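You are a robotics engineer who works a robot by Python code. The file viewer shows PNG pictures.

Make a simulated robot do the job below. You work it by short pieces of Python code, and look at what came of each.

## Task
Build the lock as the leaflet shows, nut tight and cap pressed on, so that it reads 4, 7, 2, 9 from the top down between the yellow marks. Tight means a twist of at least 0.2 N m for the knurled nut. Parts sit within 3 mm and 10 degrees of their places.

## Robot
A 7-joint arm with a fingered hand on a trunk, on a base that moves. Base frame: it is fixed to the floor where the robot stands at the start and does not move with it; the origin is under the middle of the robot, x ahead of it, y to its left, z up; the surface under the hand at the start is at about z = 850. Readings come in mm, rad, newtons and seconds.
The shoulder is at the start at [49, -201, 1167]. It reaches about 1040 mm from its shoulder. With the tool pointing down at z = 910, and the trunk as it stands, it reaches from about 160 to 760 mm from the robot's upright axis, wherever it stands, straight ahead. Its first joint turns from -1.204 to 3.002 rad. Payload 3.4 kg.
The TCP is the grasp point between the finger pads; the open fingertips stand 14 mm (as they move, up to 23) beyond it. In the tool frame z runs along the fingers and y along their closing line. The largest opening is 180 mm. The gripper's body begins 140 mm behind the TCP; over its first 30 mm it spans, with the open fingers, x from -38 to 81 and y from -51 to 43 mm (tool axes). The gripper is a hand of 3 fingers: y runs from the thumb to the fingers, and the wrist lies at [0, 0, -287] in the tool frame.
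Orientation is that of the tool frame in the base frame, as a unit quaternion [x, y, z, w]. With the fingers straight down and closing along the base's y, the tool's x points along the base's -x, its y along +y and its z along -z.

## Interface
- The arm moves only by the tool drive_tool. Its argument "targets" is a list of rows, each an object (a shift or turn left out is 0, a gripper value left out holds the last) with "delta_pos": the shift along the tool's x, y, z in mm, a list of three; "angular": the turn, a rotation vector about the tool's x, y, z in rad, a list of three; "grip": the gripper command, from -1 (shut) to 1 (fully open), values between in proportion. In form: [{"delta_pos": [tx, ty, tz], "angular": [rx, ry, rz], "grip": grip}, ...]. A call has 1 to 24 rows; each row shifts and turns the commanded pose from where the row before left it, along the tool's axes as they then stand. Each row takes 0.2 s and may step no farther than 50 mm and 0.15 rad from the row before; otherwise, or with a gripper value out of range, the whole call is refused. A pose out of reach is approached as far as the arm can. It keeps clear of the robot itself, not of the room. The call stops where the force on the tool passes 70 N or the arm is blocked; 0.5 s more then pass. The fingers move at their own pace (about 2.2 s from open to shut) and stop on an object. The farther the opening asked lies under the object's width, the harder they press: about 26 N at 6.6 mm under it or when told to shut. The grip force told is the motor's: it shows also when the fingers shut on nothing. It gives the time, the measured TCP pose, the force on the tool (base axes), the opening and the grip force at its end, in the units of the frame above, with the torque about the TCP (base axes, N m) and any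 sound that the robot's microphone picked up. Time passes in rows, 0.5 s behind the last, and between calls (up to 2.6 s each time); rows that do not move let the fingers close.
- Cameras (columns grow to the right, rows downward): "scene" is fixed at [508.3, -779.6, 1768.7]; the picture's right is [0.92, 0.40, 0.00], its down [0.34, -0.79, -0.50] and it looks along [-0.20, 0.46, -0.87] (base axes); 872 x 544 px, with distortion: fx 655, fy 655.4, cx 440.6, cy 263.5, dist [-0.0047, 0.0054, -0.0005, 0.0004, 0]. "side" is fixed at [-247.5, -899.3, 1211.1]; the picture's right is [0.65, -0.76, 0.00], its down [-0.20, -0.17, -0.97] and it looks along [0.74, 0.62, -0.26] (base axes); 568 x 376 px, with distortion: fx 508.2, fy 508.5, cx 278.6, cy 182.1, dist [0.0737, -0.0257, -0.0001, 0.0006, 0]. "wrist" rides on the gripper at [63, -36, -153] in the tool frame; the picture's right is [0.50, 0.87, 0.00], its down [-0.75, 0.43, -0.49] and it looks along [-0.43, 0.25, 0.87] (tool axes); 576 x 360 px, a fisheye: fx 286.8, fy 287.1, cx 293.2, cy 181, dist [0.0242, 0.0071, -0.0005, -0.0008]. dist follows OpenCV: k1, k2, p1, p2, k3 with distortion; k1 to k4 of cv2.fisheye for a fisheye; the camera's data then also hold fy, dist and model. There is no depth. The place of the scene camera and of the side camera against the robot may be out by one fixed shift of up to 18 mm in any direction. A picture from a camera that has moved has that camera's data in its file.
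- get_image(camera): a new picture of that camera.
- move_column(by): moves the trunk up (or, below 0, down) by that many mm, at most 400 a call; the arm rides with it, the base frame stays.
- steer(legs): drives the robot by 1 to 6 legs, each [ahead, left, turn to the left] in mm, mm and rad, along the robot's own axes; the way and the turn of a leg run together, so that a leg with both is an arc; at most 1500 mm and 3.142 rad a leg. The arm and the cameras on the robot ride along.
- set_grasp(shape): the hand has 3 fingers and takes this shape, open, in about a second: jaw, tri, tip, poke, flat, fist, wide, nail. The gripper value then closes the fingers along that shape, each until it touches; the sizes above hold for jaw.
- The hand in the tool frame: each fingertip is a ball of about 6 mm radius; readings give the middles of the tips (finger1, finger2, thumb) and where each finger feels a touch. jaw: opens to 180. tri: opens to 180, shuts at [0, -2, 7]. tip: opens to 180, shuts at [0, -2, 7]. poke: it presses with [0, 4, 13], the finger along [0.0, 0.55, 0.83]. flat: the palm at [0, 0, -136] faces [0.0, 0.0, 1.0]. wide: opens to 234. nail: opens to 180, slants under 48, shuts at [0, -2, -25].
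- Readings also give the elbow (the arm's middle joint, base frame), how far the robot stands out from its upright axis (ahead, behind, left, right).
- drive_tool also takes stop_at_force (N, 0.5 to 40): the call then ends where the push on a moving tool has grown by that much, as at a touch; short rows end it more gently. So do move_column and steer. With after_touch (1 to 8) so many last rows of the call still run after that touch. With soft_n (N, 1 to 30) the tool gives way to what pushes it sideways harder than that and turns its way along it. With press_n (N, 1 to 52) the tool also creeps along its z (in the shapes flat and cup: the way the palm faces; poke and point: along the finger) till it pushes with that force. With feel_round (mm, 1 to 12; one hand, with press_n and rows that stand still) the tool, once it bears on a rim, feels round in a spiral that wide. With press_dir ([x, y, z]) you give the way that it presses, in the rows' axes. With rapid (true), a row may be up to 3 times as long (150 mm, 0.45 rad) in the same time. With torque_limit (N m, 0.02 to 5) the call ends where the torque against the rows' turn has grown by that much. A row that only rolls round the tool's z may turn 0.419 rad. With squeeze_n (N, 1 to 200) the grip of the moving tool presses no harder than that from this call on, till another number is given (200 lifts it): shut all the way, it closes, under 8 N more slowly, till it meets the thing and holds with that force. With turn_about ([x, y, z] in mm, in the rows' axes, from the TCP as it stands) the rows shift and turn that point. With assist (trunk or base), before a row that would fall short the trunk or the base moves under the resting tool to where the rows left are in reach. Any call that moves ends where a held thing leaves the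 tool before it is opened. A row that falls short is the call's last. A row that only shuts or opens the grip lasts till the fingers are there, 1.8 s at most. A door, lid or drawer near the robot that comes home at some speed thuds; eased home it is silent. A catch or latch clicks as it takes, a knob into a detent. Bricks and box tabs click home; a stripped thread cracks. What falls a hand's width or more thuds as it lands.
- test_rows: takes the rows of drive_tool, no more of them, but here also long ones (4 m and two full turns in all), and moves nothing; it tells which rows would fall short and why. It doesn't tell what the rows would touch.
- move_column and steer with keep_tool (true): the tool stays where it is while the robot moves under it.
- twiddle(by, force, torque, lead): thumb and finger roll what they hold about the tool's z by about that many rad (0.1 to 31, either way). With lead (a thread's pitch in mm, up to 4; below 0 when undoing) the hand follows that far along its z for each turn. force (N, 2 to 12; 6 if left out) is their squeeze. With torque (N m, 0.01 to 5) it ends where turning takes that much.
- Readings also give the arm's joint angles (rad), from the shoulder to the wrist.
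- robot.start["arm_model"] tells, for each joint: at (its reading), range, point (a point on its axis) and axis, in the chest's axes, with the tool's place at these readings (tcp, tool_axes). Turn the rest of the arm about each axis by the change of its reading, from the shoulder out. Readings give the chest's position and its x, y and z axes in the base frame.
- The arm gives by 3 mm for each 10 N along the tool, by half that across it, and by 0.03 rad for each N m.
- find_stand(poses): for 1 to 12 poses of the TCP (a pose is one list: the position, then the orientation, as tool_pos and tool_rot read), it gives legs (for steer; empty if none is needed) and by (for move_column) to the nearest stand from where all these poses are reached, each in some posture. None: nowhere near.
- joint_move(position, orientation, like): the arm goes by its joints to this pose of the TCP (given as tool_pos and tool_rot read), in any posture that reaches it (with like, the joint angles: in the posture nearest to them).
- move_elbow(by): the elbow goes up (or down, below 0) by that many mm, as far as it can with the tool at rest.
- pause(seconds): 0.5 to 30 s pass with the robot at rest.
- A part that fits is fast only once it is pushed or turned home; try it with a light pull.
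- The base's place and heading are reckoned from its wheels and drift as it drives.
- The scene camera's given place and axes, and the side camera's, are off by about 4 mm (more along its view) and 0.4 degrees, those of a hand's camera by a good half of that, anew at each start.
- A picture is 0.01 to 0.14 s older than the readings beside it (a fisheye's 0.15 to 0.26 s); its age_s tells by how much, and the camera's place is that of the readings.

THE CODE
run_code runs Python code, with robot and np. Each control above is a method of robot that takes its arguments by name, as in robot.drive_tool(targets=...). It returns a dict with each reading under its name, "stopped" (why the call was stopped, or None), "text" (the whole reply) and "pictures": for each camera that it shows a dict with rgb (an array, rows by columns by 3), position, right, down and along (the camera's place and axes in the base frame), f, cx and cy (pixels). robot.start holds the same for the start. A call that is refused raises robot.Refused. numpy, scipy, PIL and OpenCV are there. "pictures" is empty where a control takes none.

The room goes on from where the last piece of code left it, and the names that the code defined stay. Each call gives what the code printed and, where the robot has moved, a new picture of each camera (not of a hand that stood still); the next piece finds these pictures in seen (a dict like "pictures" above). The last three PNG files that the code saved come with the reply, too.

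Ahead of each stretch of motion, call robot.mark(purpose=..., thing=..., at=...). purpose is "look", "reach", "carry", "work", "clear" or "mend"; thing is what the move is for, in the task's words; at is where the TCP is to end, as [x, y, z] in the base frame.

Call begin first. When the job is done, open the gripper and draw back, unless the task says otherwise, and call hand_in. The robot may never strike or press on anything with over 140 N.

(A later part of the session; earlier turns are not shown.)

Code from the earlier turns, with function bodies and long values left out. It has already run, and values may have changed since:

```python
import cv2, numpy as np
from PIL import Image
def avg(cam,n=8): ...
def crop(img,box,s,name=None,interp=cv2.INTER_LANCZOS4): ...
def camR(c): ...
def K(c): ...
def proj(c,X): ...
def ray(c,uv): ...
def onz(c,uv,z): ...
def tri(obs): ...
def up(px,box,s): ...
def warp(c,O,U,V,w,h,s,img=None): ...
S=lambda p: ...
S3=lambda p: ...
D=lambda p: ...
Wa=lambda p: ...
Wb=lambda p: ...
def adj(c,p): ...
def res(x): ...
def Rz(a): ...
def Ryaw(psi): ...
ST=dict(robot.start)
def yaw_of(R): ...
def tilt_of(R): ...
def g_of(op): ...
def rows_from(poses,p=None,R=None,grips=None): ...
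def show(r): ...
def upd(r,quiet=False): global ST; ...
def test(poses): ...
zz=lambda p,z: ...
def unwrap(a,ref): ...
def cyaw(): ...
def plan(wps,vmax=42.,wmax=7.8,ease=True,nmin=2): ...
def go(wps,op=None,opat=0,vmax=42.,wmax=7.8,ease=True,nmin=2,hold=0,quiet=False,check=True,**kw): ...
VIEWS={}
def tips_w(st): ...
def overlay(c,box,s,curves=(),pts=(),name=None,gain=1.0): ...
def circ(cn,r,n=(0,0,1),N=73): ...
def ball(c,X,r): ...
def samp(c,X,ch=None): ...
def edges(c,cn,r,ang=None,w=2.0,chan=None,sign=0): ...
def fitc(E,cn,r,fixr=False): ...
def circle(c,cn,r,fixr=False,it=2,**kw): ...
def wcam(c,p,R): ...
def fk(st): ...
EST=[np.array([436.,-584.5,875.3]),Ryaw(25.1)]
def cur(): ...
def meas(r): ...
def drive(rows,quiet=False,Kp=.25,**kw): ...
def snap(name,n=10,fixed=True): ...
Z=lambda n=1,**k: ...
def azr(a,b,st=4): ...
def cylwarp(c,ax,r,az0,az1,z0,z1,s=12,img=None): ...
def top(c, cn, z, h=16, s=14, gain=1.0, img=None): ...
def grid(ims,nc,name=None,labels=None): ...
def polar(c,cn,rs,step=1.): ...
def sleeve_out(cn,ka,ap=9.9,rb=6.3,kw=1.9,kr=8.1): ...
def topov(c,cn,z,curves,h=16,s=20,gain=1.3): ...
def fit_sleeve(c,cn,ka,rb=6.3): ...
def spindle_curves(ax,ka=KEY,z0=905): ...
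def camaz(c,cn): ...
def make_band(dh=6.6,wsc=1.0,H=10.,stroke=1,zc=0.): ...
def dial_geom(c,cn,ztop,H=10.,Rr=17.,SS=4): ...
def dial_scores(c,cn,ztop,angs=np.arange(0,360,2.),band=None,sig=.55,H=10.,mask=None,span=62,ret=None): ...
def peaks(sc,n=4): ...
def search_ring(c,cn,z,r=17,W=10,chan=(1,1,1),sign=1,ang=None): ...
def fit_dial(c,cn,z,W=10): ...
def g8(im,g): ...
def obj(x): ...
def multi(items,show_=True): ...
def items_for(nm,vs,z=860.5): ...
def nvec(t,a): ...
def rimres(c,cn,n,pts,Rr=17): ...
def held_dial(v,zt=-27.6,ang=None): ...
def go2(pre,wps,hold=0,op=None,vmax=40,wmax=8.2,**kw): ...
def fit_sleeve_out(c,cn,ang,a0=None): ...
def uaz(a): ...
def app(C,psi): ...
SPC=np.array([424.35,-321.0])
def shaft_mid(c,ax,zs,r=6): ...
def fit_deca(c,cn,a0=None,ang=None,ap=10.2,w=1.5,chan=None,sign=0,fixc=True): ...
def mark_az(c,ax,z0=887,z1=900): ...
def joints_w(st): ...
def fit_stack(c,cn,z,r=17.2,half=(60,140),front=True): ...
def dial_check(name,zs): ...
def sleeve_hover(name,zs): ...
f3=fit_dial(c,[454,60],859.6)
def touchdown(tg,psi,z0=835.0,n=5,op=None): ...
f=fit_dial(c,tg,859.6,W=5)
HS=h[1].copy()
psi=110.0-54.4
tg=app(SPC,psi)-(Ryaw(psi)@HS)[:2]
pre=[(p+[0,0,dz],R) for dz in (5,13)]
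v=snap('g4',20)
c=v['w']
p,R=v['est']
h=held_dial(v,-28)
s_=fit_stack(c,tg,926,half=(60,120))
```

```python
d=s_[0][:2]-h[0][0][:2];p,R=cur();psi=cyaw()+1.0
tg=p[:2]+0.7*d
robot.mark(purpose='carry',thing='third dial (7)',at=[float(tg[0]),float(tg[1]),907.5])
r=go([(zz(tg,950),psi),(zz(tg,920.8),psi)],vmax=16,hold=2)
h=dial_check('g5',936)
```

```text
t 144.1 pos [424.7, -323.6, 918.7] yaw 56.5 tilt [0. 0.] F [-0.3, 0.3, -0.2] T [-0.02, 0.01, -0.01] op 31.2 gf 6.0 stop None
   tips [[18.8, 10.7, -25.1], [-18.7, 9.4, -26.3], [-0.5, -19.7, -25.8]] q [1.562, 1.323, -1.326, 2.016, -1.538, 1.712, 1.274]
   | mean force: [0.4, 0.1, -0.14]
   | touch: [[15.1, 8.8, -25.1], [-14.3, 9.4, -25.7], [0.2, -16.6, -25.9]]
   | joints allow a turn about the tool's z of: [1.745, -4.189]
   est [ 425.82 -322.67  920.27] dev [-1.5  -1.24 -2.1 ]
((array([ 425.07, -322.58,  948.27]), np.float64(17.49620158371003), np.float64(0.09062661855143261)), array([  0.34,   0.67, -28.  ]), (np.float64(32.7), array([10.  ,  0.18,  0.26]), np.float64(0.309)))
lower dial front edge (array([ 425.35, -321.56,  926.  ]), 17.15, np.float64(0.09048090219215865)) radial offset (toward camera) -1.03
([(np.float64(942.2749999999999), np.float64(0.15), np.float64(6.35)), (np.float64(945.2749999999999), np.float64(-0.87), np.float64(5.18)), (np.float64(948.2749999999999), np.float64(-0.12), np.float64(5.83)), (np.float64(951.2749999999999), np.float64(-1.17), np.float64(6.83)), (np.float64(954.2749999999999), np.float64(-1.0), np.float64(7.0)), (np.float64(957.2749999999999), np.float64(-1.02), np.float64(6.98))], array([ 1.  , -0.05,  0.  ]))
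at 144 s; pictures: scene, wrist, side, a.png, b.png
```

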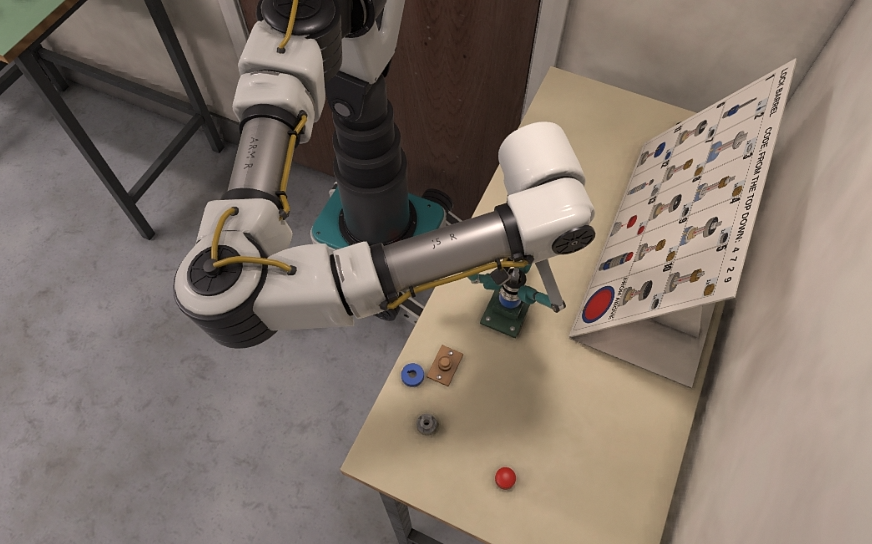

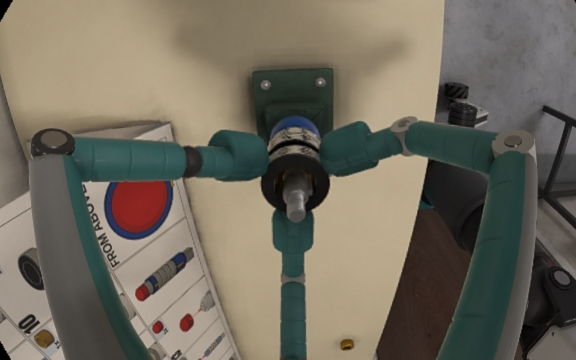

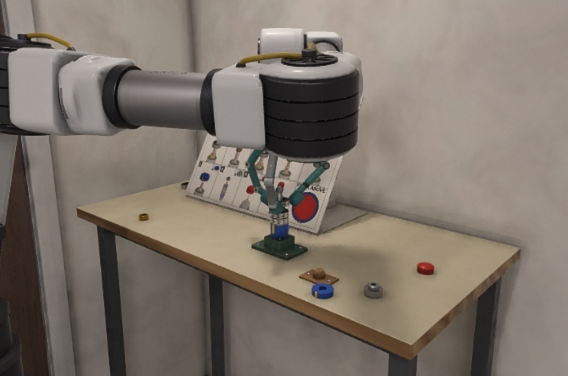

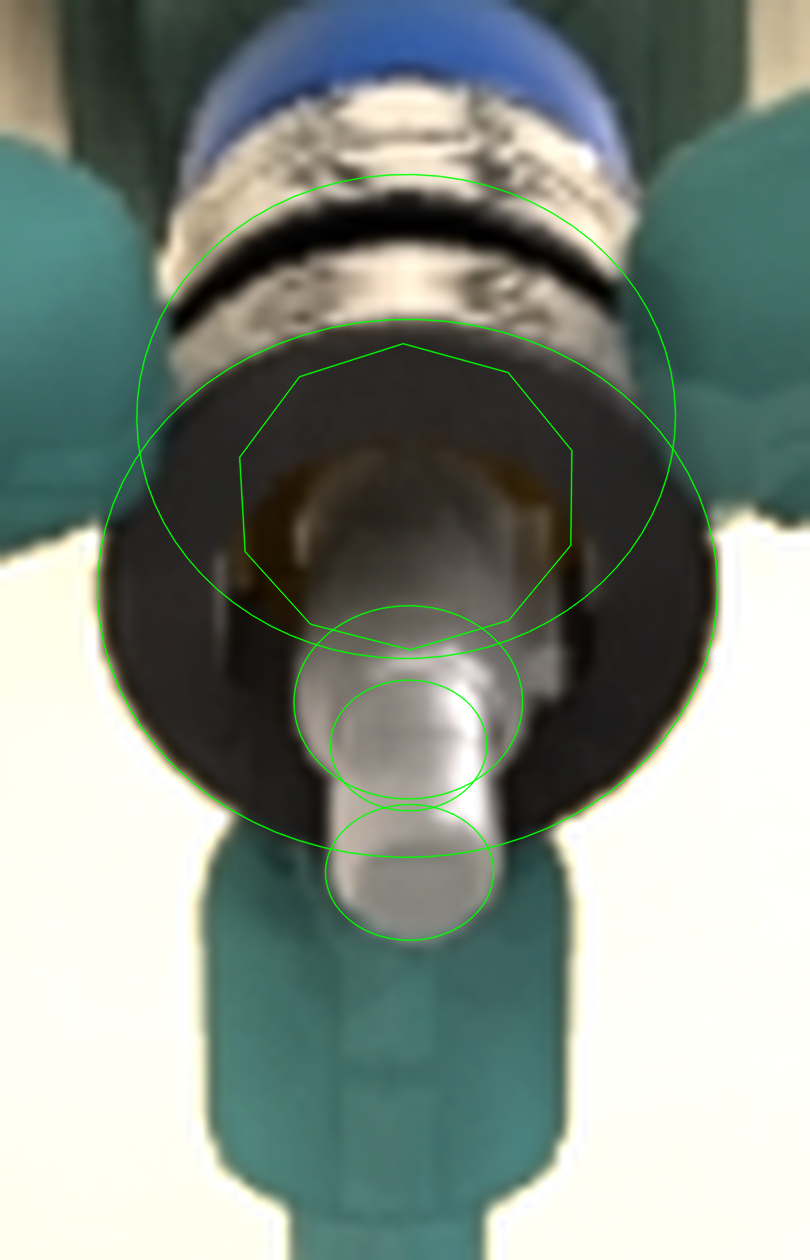

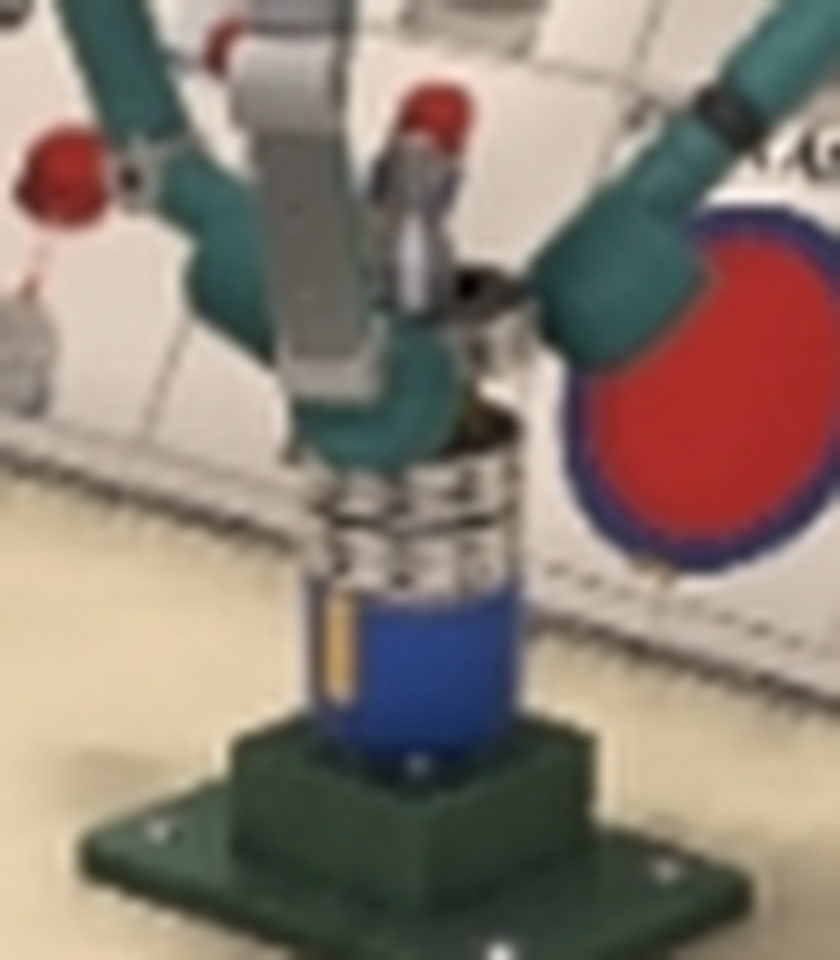

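```python
p,R=cur()
robot.mark(purpose='carry',thing='third dial (7)',at=[float(p[0]),float(p[1]),907.5])
rows=rows_from([(p+[-0.1,0.2,-1],R),(p+[-0.2,0.4,-2],R)])+Z(13)
r=drive(rows,press_n=3)
v=snap('g6',12)
crop(g8(v['d']['rgb'],1.3),(245,175,315,255),10,'b.png')
crop(g8(v['w']['rgb'],1.8),(245,110,345,240),7,'a.png');
```

```text
t 147.2 pos [425.5, -322.0, 908.1] yaw 56.5 tilt [-0.16  0.05] F [0.4, -0.3, 2.9] T [-0.01, 0.02, 0.01] op 31.0 gf 6.3 stop None
   tips [[18.8, 10.7, -25.1], [-18.7, 9.4, -26.3], [-0.5, -19.7, -25.8]] q [1.541, 1.326, -1.335, 2.019, -1.553, 1.688, 1.274]
   | mean force: [0.13, -0.11, 0.99]
   | touch: [[14.4, 8.7, -23.6], [-14.0, 10.2, -26.0], [0.6, -16.7, -26.3]]
   | joints allow a turn about the tool's z of: [1.745, -4.189]
   est [ 425.5 -322.   908.1] dev [ -0.12   0.27 -10.17]
at 147 s; pictures: scene, wrist, side, b.png, a.png
```

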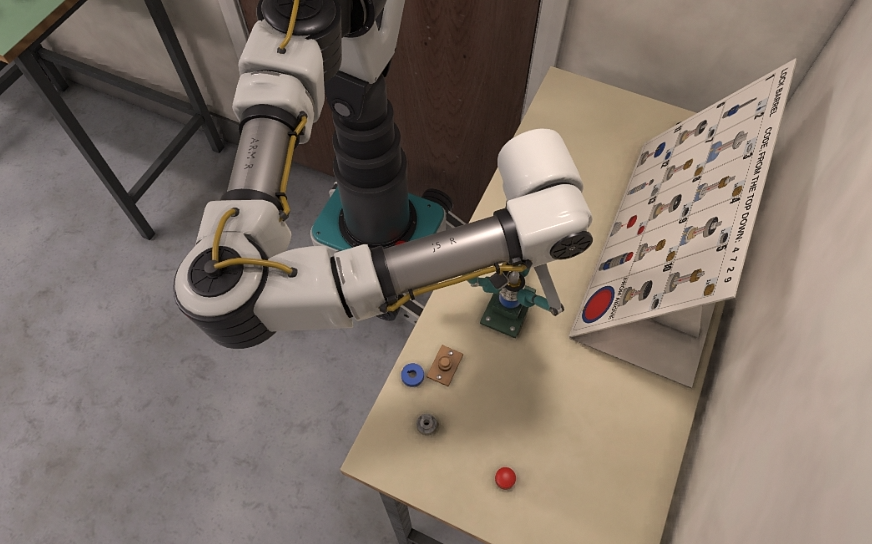

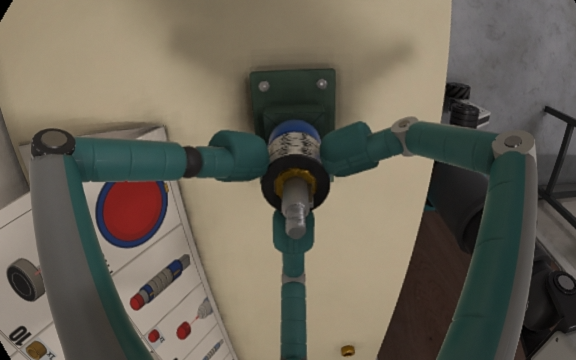

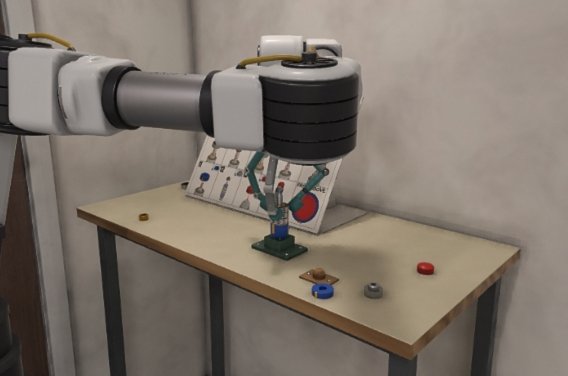

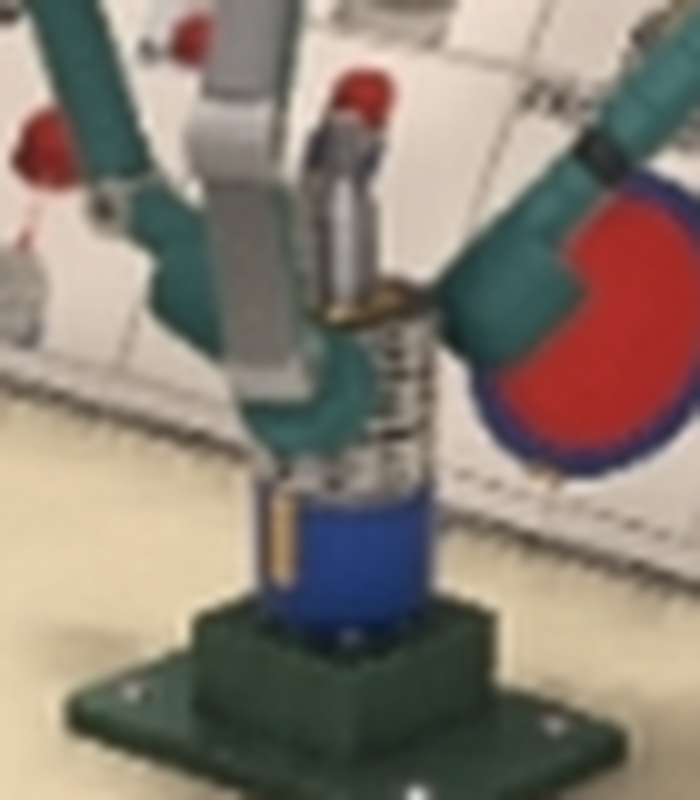

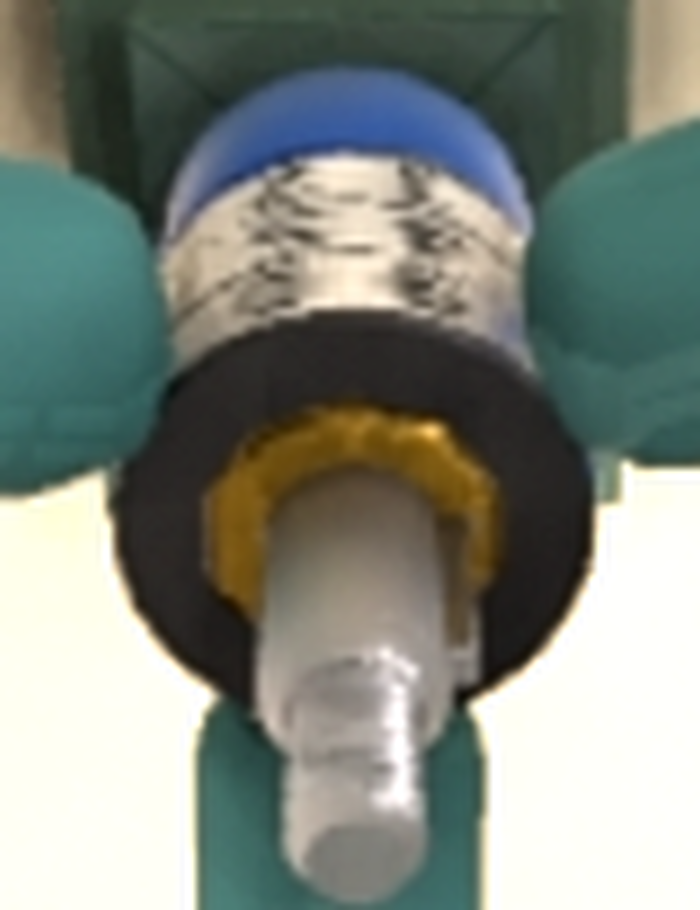

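```python
ims=[]
for nm in ('g1','g2','g3'):
    c=VIEWS[nm]['w']
    c0=search_ring(c,[363.5,18],860,6.3,8,chan=(1,.5,0),sign=1)
    try:
        f=fit_sleeve(c,c0,38);print(nm,f)
        ims.append(topov(c,f[0],860,sleeve_out(f[0],f[3]),h=16,s=12,gain=1.8))
    except Exception as e: print(nm,c0,e)
Image.fromarray(np.hstack(ims)).save('a.png')
for nm in ('g1','g2','g3'):
    c=VIEWS[nm]['w']
    try:
        f=fit_dial(c,[595,145],859.6,W=12);print(nm,f,fit_deca(c,f[0],ap=10.5), multi([(nm,c,f[0])]).max())
    except Exception as e: print(nm,e)
```

```text
g1 (array([361.32,  13.89, 860.  ]), np.float64(6.22937958340535), np.float64(0.4502400644597371), np.float64(31.25), np.float64(34.5))
g2 (array([362.51,  16.59, 860.  ]), np.float64(6.334453546911191), np.float64(0.14776761731490762), np.float64(30.0), np.float64(33.0))
g3 (array([361.51,  15.98, 860.  ]), np.float64(6.2853317955549395), np.float64(0.10747874750702469), np.float64(29.75), np.float64(32.5))
   g1 [(218.0, 0.73), (4.0, 0.69), (40.0, 0.63), (110.0, 0.61)]
sum [(218.0, 0.76), (4.0, 0.64), (40.0, 0.51), (110.0, 0.46)]
g1 (array([597.86, 147.04, 859.6 ]), np.float64(17.345012315062604), np.float64(0.18878252578002375)) (np.float64(3.4), array([10.43,  0.42,  0.75]), np.float64(0.107)) 0.7599062919616699
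   g2 [(220.0, 0.61), (40.0, 0.58), (148.0, 0.55), (4.0, 0.55)]
sum [(220.0, 0.46), (40.0, 0.41), (148.0, 0.36), (4.0, 0.36)]
g2 (array([598.27, 147.34, 859.6 ]), np.float64(17.479984653710833), np.float64(0.18591584214234302)) (np.float64(4.8), array([10.47,  0.64,  0.81]), np.float64(0.111)) 0.45589369535446167
   g3 [(218.0, 0.6), (40.0, 0.58), (4.0, 0.56), (148.0, 0.56)]
sum [(218.0, 0.45), (40.0, 0.4), (4.0, 0.38), (148.0, 0.37)]
g3 (array([597.68, 146.86, 859.6 ]), np.float64(17.476372725467073), np.float64(0.15742544012922366)) (np.float64(4.6), array([10.49,  0.55,  0.89]), np.float64(0.109)) 0.45344436168670654
at 147 s; pictures: a.png
```

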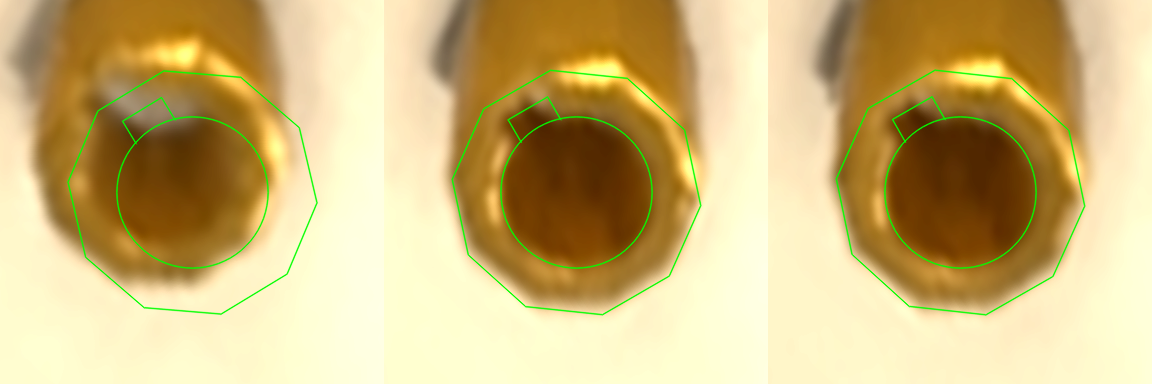

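```python
p,R=cur()
robot.mark(purpose='clear',thing='third dial (7)',at=[float(p[0]),float(p[1]),968.])
drive(Z(1,grip=g_of(45)),quiet=True)
print(ST['opening'],ST['tool_pos'],ST['wrist_force'])
p,R=cur();psi=45
tg=app([363.,17.5],psi)
pre=[(np.r_[p[:2],z],R) for z in (p[2]+10,p[2]+32,p[2]+60)]
robot.mark(purpose='reach',thing='fourth brass sleeve',at=[float(tg[0]),float(tg[1]),867.])
sv=cur();EST[0],EST[1]=pre[-1][0].copy(),pre[-1][1].copy()
poses,ys=plan([([p[0]-8,p[1]+45,985],55),([tg[0]+8,tg[1]-60,925],47),(zz(tg,867),psi)],40,8.2);EST[0],EST[1]=sv
poses=pre+poses+[poses[-1]]*2
rows=rows_from(poses,grips=[None]*6+[g_of(35)]*(len(poses)-6))
t=robot.test_rows(targets=rows)['text'];print(len(rows),t)
assert t.startswith('every row')
r=drive(rows);cyaw()
v=snap('h1',20);c=v['w']
c0=search_ring(c,tg,860,6.3,6,chan=(1,.5,0),sign=1)
f=fit_sleeve(c,c0,33);print(f)
Image.fromarray(topov(c,f[0],860,sleeve_out(f[0],f[3]),h=16,s=20,gain=1.8)).save('a.png')
crop(g8(v['d']['rgb'],1.3),(245,175,315,255),10,'b.png');
```

```text
45.1 [424.9, -322.3, 907.7] [0.1, 0.1, 0.0]
17 every row is in reach
fingertips at the last pose, as now bent (base frame): [[334.0, 8.0, 891.0], [370.0, 43.0, 891.0], [382.0, -4.0, 891.0]]
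t 151.9 pos [361.8, 16.2, 866.4] yaw 45.0 tilt [0. 0.] F [-1.5, -0.5, -0.1] T [0.0, 0.0, -0.04] op 34.9 gf 0.2 stop None
   tips [[21.0, 11.7, -25.1], [-19.9, 12.5, -25.3], [0.2, -23.7, -24.4]] q [1.553, 0.433, -1.482, 2.063, -1.646, 1.66, 2.405]
   | mean force: [0.29, 0.22, -0.5]
   | joints allow a turn about the tool's z of: [0.698, -5.411]
   est [362.23  15.44 866.85] dev [-0.58  1.02 -0.6 ]
(array([364.89,  17.2 , 860.  ]), np.float64(6.300493055726878), np.float64(0.10242618994125063), np.float64(33.0), np.float64(35.0))
at 152 s; pictures: scene, wrist, side, a.png, b.png
```

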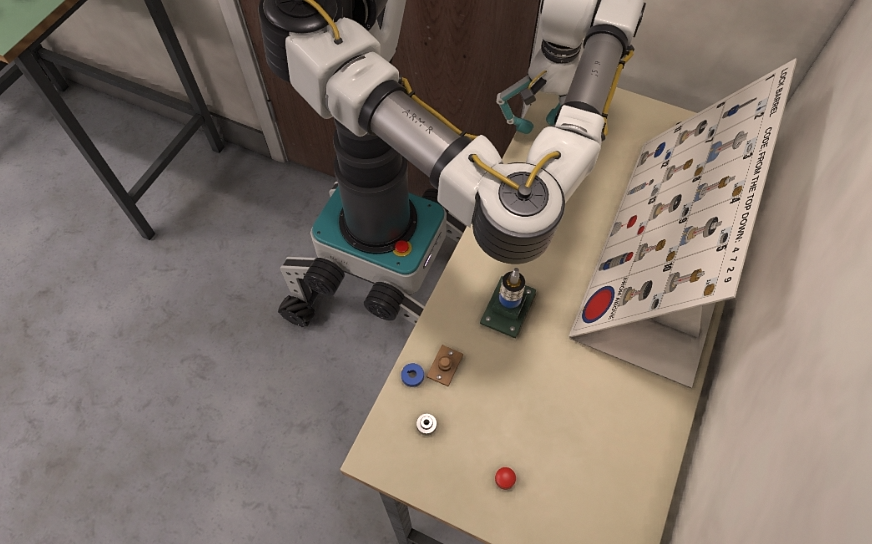

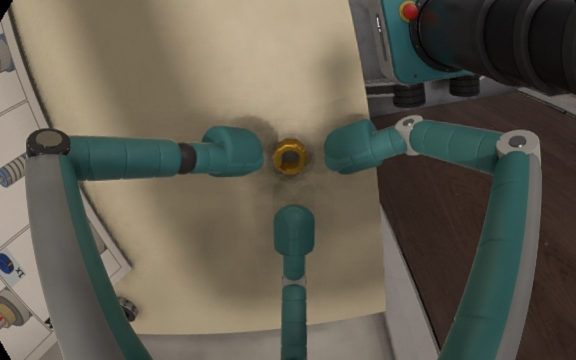

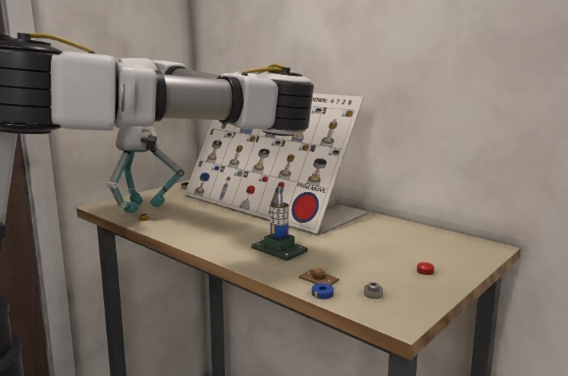

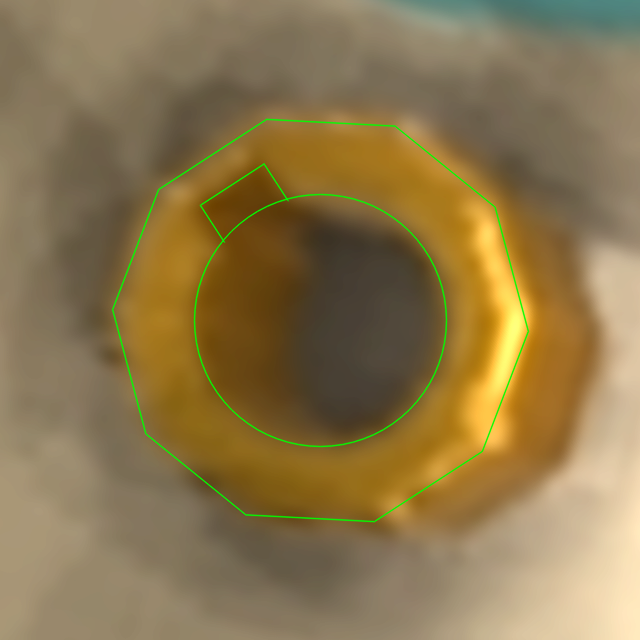

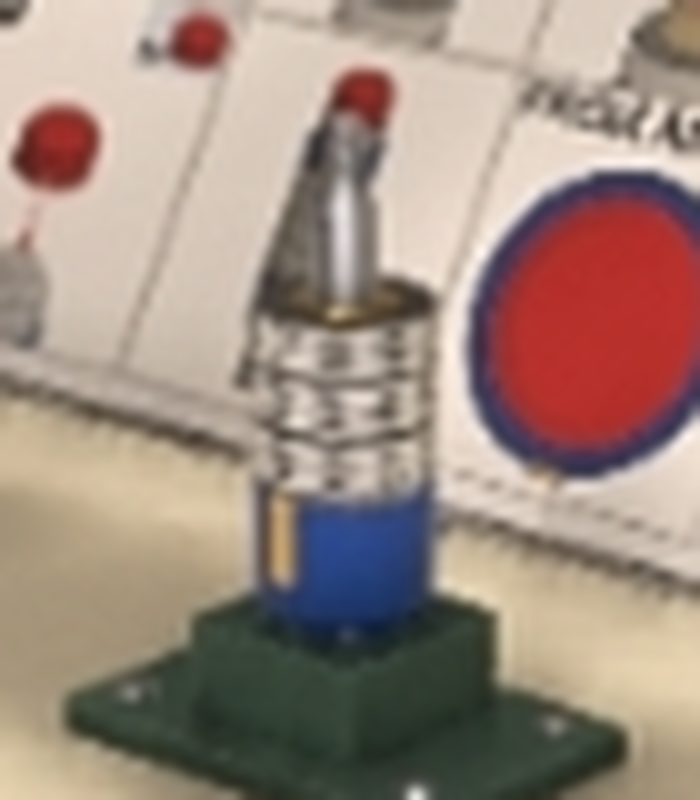

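```python
tg=f[0][:2].copy()
robot.mark(purpose='reach',thing='fourth brass sleeve',at=[float(tg[0]),float(tg[1]),832.])
r=touchdown(tg,45,834)
v=snap('h2',16);c=v['w'];p,R=v['est']
c0=search_ring(c,tg,860,6.3,5,chan=(1,.5,0),sign=1)
f=fit_sleeve(c,c0,33);print(f,'off',f[0][:2]-p[:2],'tool',R.T@(f[0]-p))
Image.fromarray(topov(c,f[0],860,sleeve_out(f[0],f[3]),h=16,s=20,gain=1.8)).save('a.png')
```

```text
t 154.6 pos [364.8, 16.9, 831.2] yaw 45.0 tilt [0.11 0.04] F [1.1, 0.2, 3.5] T [-0.09, -0.01, 0.05] op 35.1 gf 0.0 stop None
   tips [[21.0, 11.7, -25.1], [-19.9, 12.5, -25.3], [-0.3, -23.8, -25.3]] q [1.503, 0.436, -1.522, 2.046, -1.719, 1.623, 2.388]
   | mean force: [0.35, -0.06, 2.32]
   | touch: [-, -, [-0.1, -22.4, -18.5]]
   | joints allow a turn about the tool's z of: [0.698, -5.411]
   est [364.8  16.9 831.2] dev [-0.02 -0.07 -2.52]
(array([363.84,  17.81, 860.  ]), np.float64(6.21757116520422), np.float64(0.053615777188364966), np.float64(32.75), np.float64(31.5)) off [-0.96  0.91] tool [  0.02   1.33 -28.8 ]
at 155 s; pictures: scene, wrist, side, a.png
```

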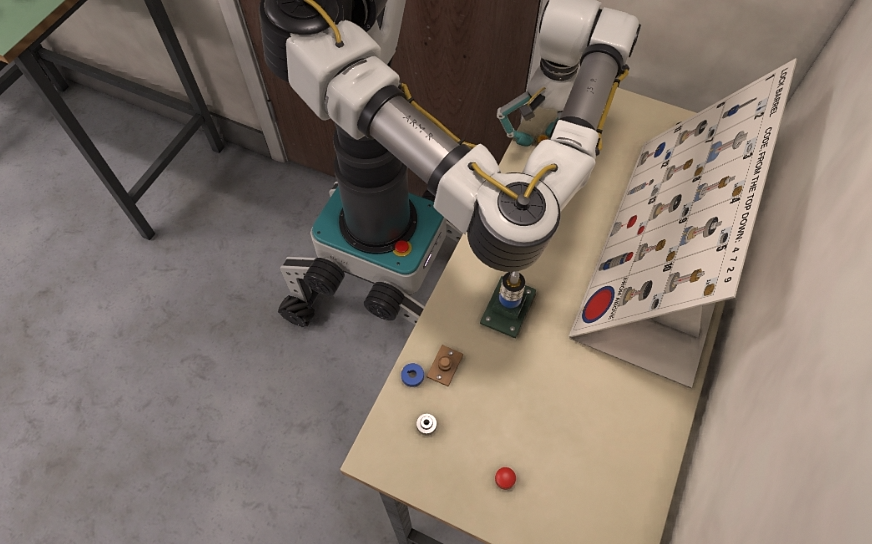

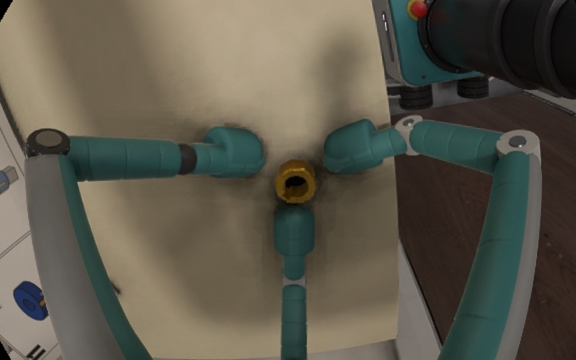

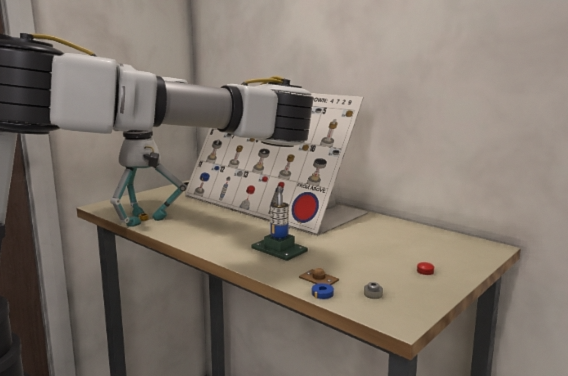

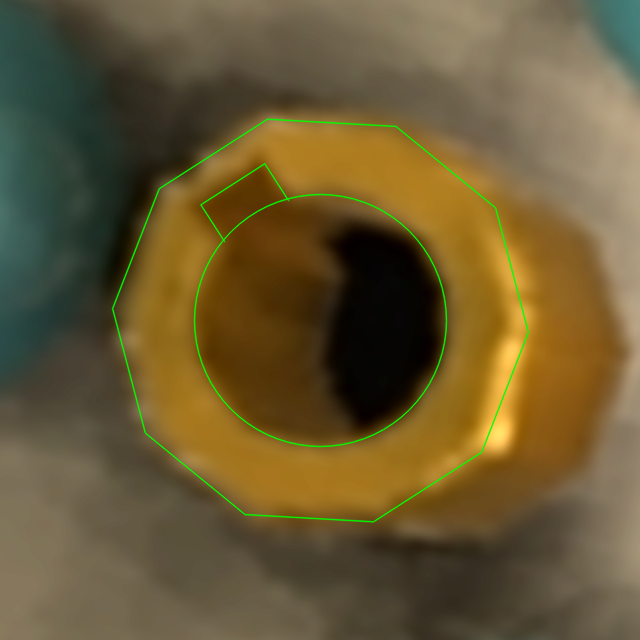

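```python
robot.mark(purpose='reach',thing='fourth brass sleeve',at=[float(x) for x in cur()[0]])
r=drive(Z(3,grip=-1),press_n=3,squeeze_n=6)
v=snap('h3',20);c=v['w'];p,R=v['est']
zt=p[2]+28.4
c0=search_ring(c,p[:2],zt,6.3,4,chan=(1,.5,0),sign=1)
f=fit_sleeve(c,c0,33);HS=R.T@(f[0]-p);KW=f[3]-cyaw();print(f,'HS',HS,'KW',KW)
Image.fromarray(topov(c,f[0],zt,sleeve_out(f[0],f[3]),h=16,s=20,gain=1.8)).save('a.png')
```

```text
t 156.3 pos [365.1, 15.8, 831.5] yaw 45.0 tilt [0. 0.] F [-0.2, -0.9, 1.4] T [0.01, 0.0, -0.01] op 18.1 gf 5.6 stop None
   tips [[12.3, 6.7, -25.2], [-13.6, 6.8, -26.0], [0.8, -14.5, -25.9]] q [1.501, 0.436, -1.524, 2.044, -1.719, 1.621, 2.386]
   | mean force: [-0.35, -0.16, 0.15]
   | touch: [[7.9, 5.5, -25.3], [-8.8, 5.7, -24.5], [0.3, -9.8, -24.4]]
   | joints allow a turn about the tool's z of: [0.698, -5.411]
   est [365.1  15.8 831.5] dev [ 0.3 -1.1  0.3]
(array([365.2 ,  17.13, 859.9 ]), np.float64(6.225982243799293), np.float64(0.09570023188049603), np.float64(29.25), np.float64(29.5)) HS [ -1.02   0.87 -28.4 ] KW -15.76631774799364
at 156 s; pictures: scene, wrist, side, a.png
```

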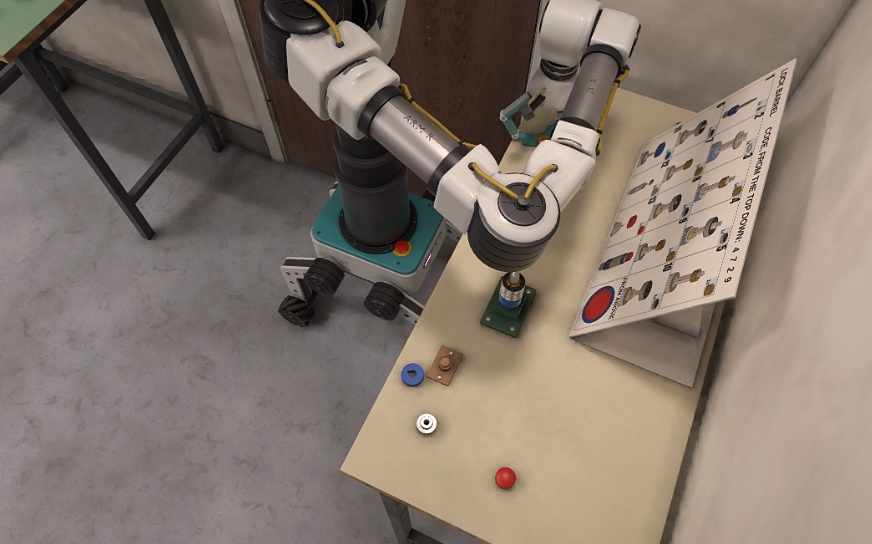

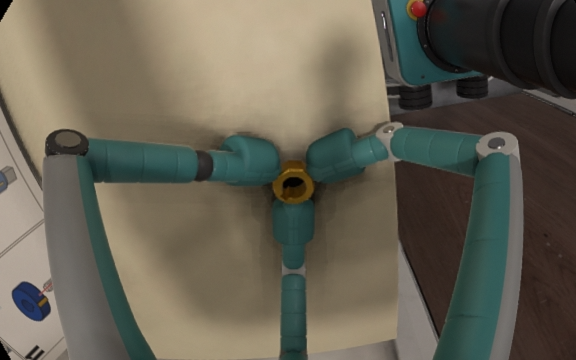

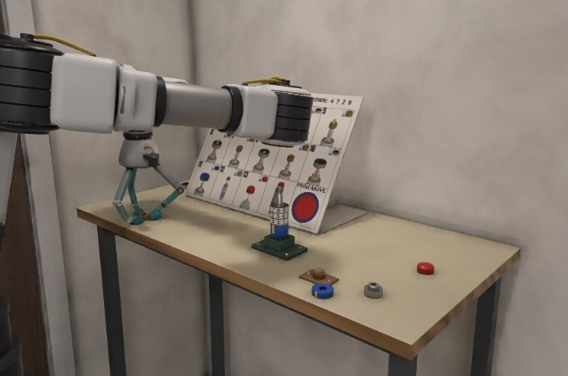

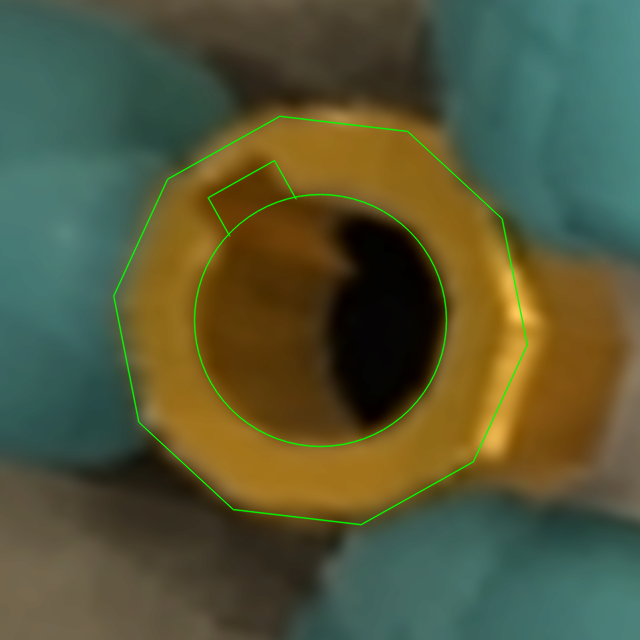

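```python
KW=33.0-cyaw();psi=177.8-KW
p,R=cur()
tg=app(SPC,psi)-(Ryaw(psi)@HS)[:2]
robot.mark(purpose='carry',thing='fourth brass sleeve',at=[float(tg[0]),float(tg[1]),917.5])
pre=[(p+[0,0,dz],R) for dz in (5,13)]
r=go2(pre,[([p[0]+4,p[1]-30,885],58),([tg[0]-12,tg[1]+70,968],psi-26),(zz(tg,965),psi)],hold=2,wmax=8.4)
v=snap('h4',20);c=v['w'];p,R=v['est']
zt=p[2]+28.4
c0=search_ring(c,p[:2],zt,6.3,4,chan=(1,.5,0),sign=1)
f=fit_sleeve(c,c0,177.8);print(f,'HS',R.T@(f[0]-p),'KW',f[3]-cyaw())
Image.fromarray(topov(c,f[0],zt,sleeve_out(f[0],177.8),h=16,s=20,gain=1.6)).save('b.png')
d=sleeve_hover('h4',936)
```

```text
t 161.5 pos [427.8, -317.8, 963.8] yaw -170.0 tilt [ 0.03 -0.34] F [-0.6, -0.5, -0.4] T [0.04, -0.01, 0.0] op 18.7 gf 5.7 stop None
   tips [[12.3, 6.7, -25.2], [-12.9, 8.0, -25.6], [-0.3, -15.0, -26.4]] q [1.564, 1.279, -1.211, 1.991, -1.499, 1.827, -1.03]
   | mean force: [0.16, -0.16, -0.22]
   | touch: [[7.5, 4.3, -24.8], [-9.4, 6.3, -24.2], [1.0, -9.7, -25.7]]
   | joints allow a turn about the tool's z of: [4.014, -1.92]
   est [ 427.24 -318.27  964.7 ] dev [ 0.74  0.63 -1.2 ]
(array([ 424.42, -315.1 ,  993.1 ]), np.float64(6.501695161108318), np.float64(0.2830002842173043), np.float64(206.25), np.float64(12.5)) HS [ -2.24  -3.57 -28.41] KW 16.39172122402306
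sleeve [ 426.38 -319.26  993.1 ] stack (array([ 426.7 , -319.91,  936.  ]), np.float64(18.051373284316565), np.float64(0.18923797165363254)) diff [ 0.32 -0.65]
([(np.float64(942.0), np.float64(0.18), np.float64(6.28)), (np.float64(947.0), np.float64(0.18), np.float64(6.28)), (np.float64(952.0), np.float64(0.2), np.float64(6.15))], array([-0.65,  0.76,  0.  ]))
at 162 s; pictures: scene, wrist, side, b.png, a.png
```

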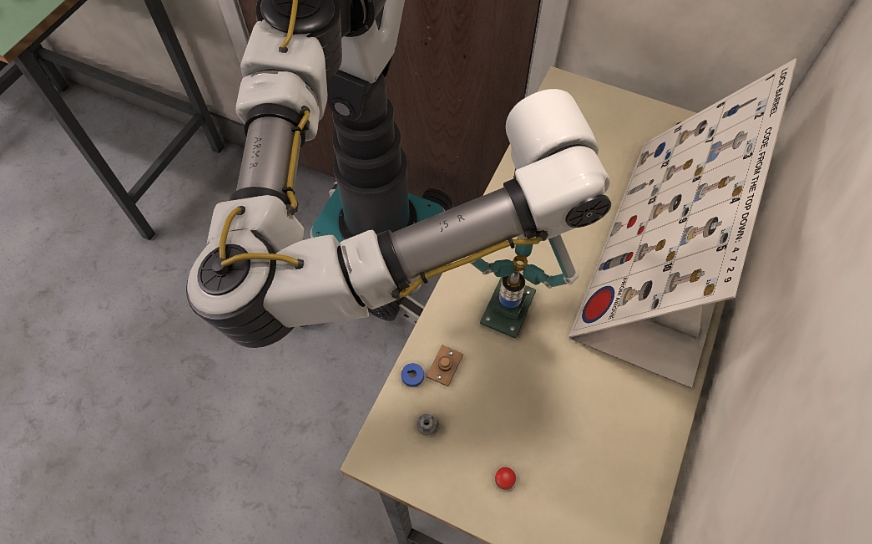

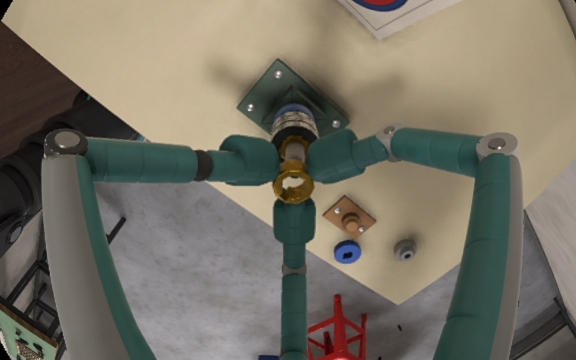

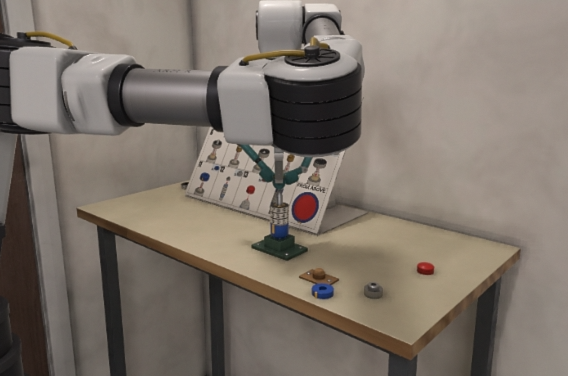

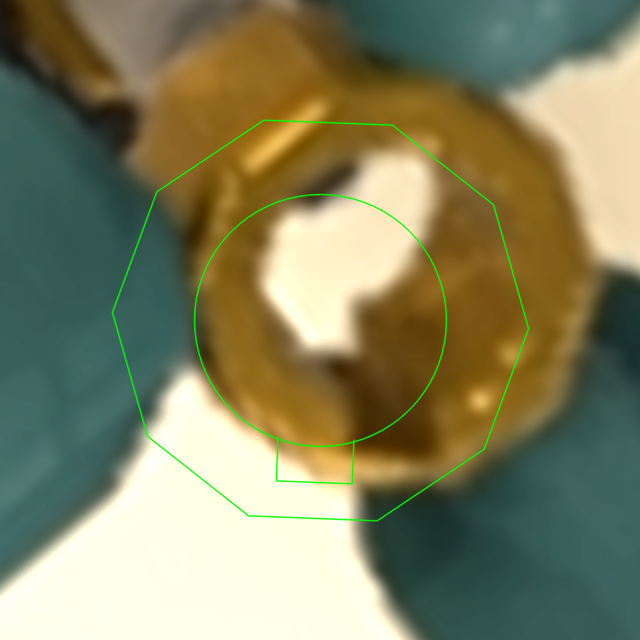

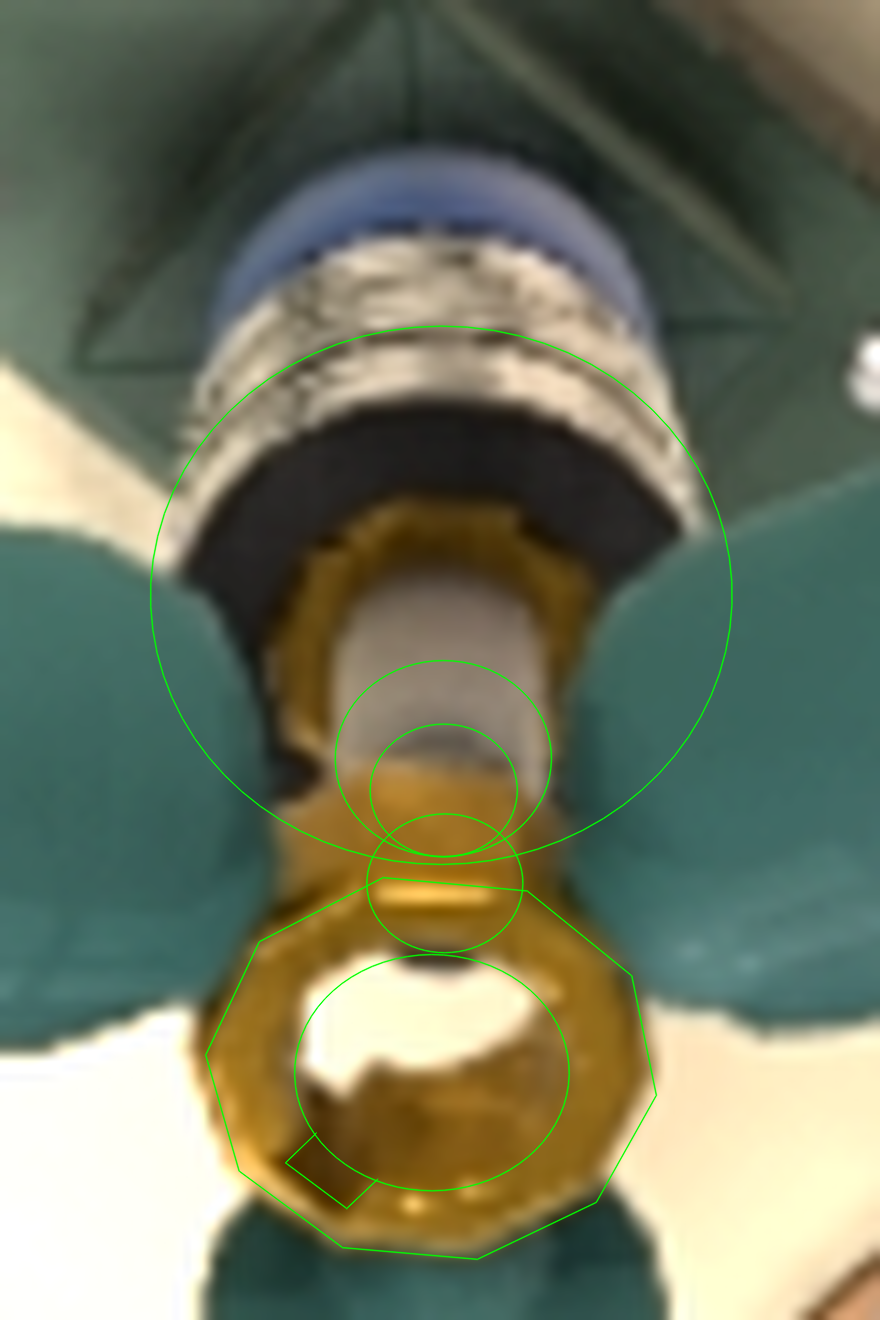

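```python
v=snap('h4',30);c=v['w'];p,R=v['est'];sc=p+R@HS;cz=camaz(c,sc)
st_=circle(c,zz([425.5,-320.5],936),17.15,ang=cz+np.arange(-60,61,3),chan=[1,1,1],sign=1,w=1.8,it=3,fixr=True);print('stack',st_)
print(shaft_mid(c,st_[0][:2],np.arange(942,956,4.)))
sp=circle(c,zz(st_[0],936),6.1,ang=cz+np.arange(-80,81,4),chan=[0,0,1],sign=-1,w=1.5,it=3,fixr=True);print('shaft foot',sp)
zt=p[2]+28.4
ims=[]
ims.append(topov(c,sc,zt,sleeve_out(sc,177.8),h=14,s=22,gain=1.7))
sb=zz(sc,zt-10)
ims.append(topov(c,sb,zt-10,sleeve_out(sb,177.8),h=14,s=22,gain=1.2))
Image.fromarray(np.hstack(ims)).save('b.png')
overlay(c,(255,90,335,210),11,spindle_curves(st_[0],z0=904.7)[1:4]+[circ(st_[0],st_[1])],name='a.png',gain=1.7);print(sc)
```

```text
stack (array([ 424.17, -321.99,  936.  ]), 17.15, np.float64(0.11375256818375945))
([(np.float64(942.0), np.float64(0.15), np.float64(6.45)), (np.float64(946.0), np.float64(0.1), np.float64(6.4)), (np.float64(950.0), np.float64(0.83), np.float64(7.13)), (np.float64(954.0), np.float64(0.43), np.float64(6.48))], array([-0.65,  0.76,  0.  ]))
shaft foot (array([ 423.55, -322.31,  936.  ]), 6.1, np.float64(0.21504301118762115))
[ 426.38 -319.26  993.1 ]
at 162 s; pictures: b.png, a.png
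```

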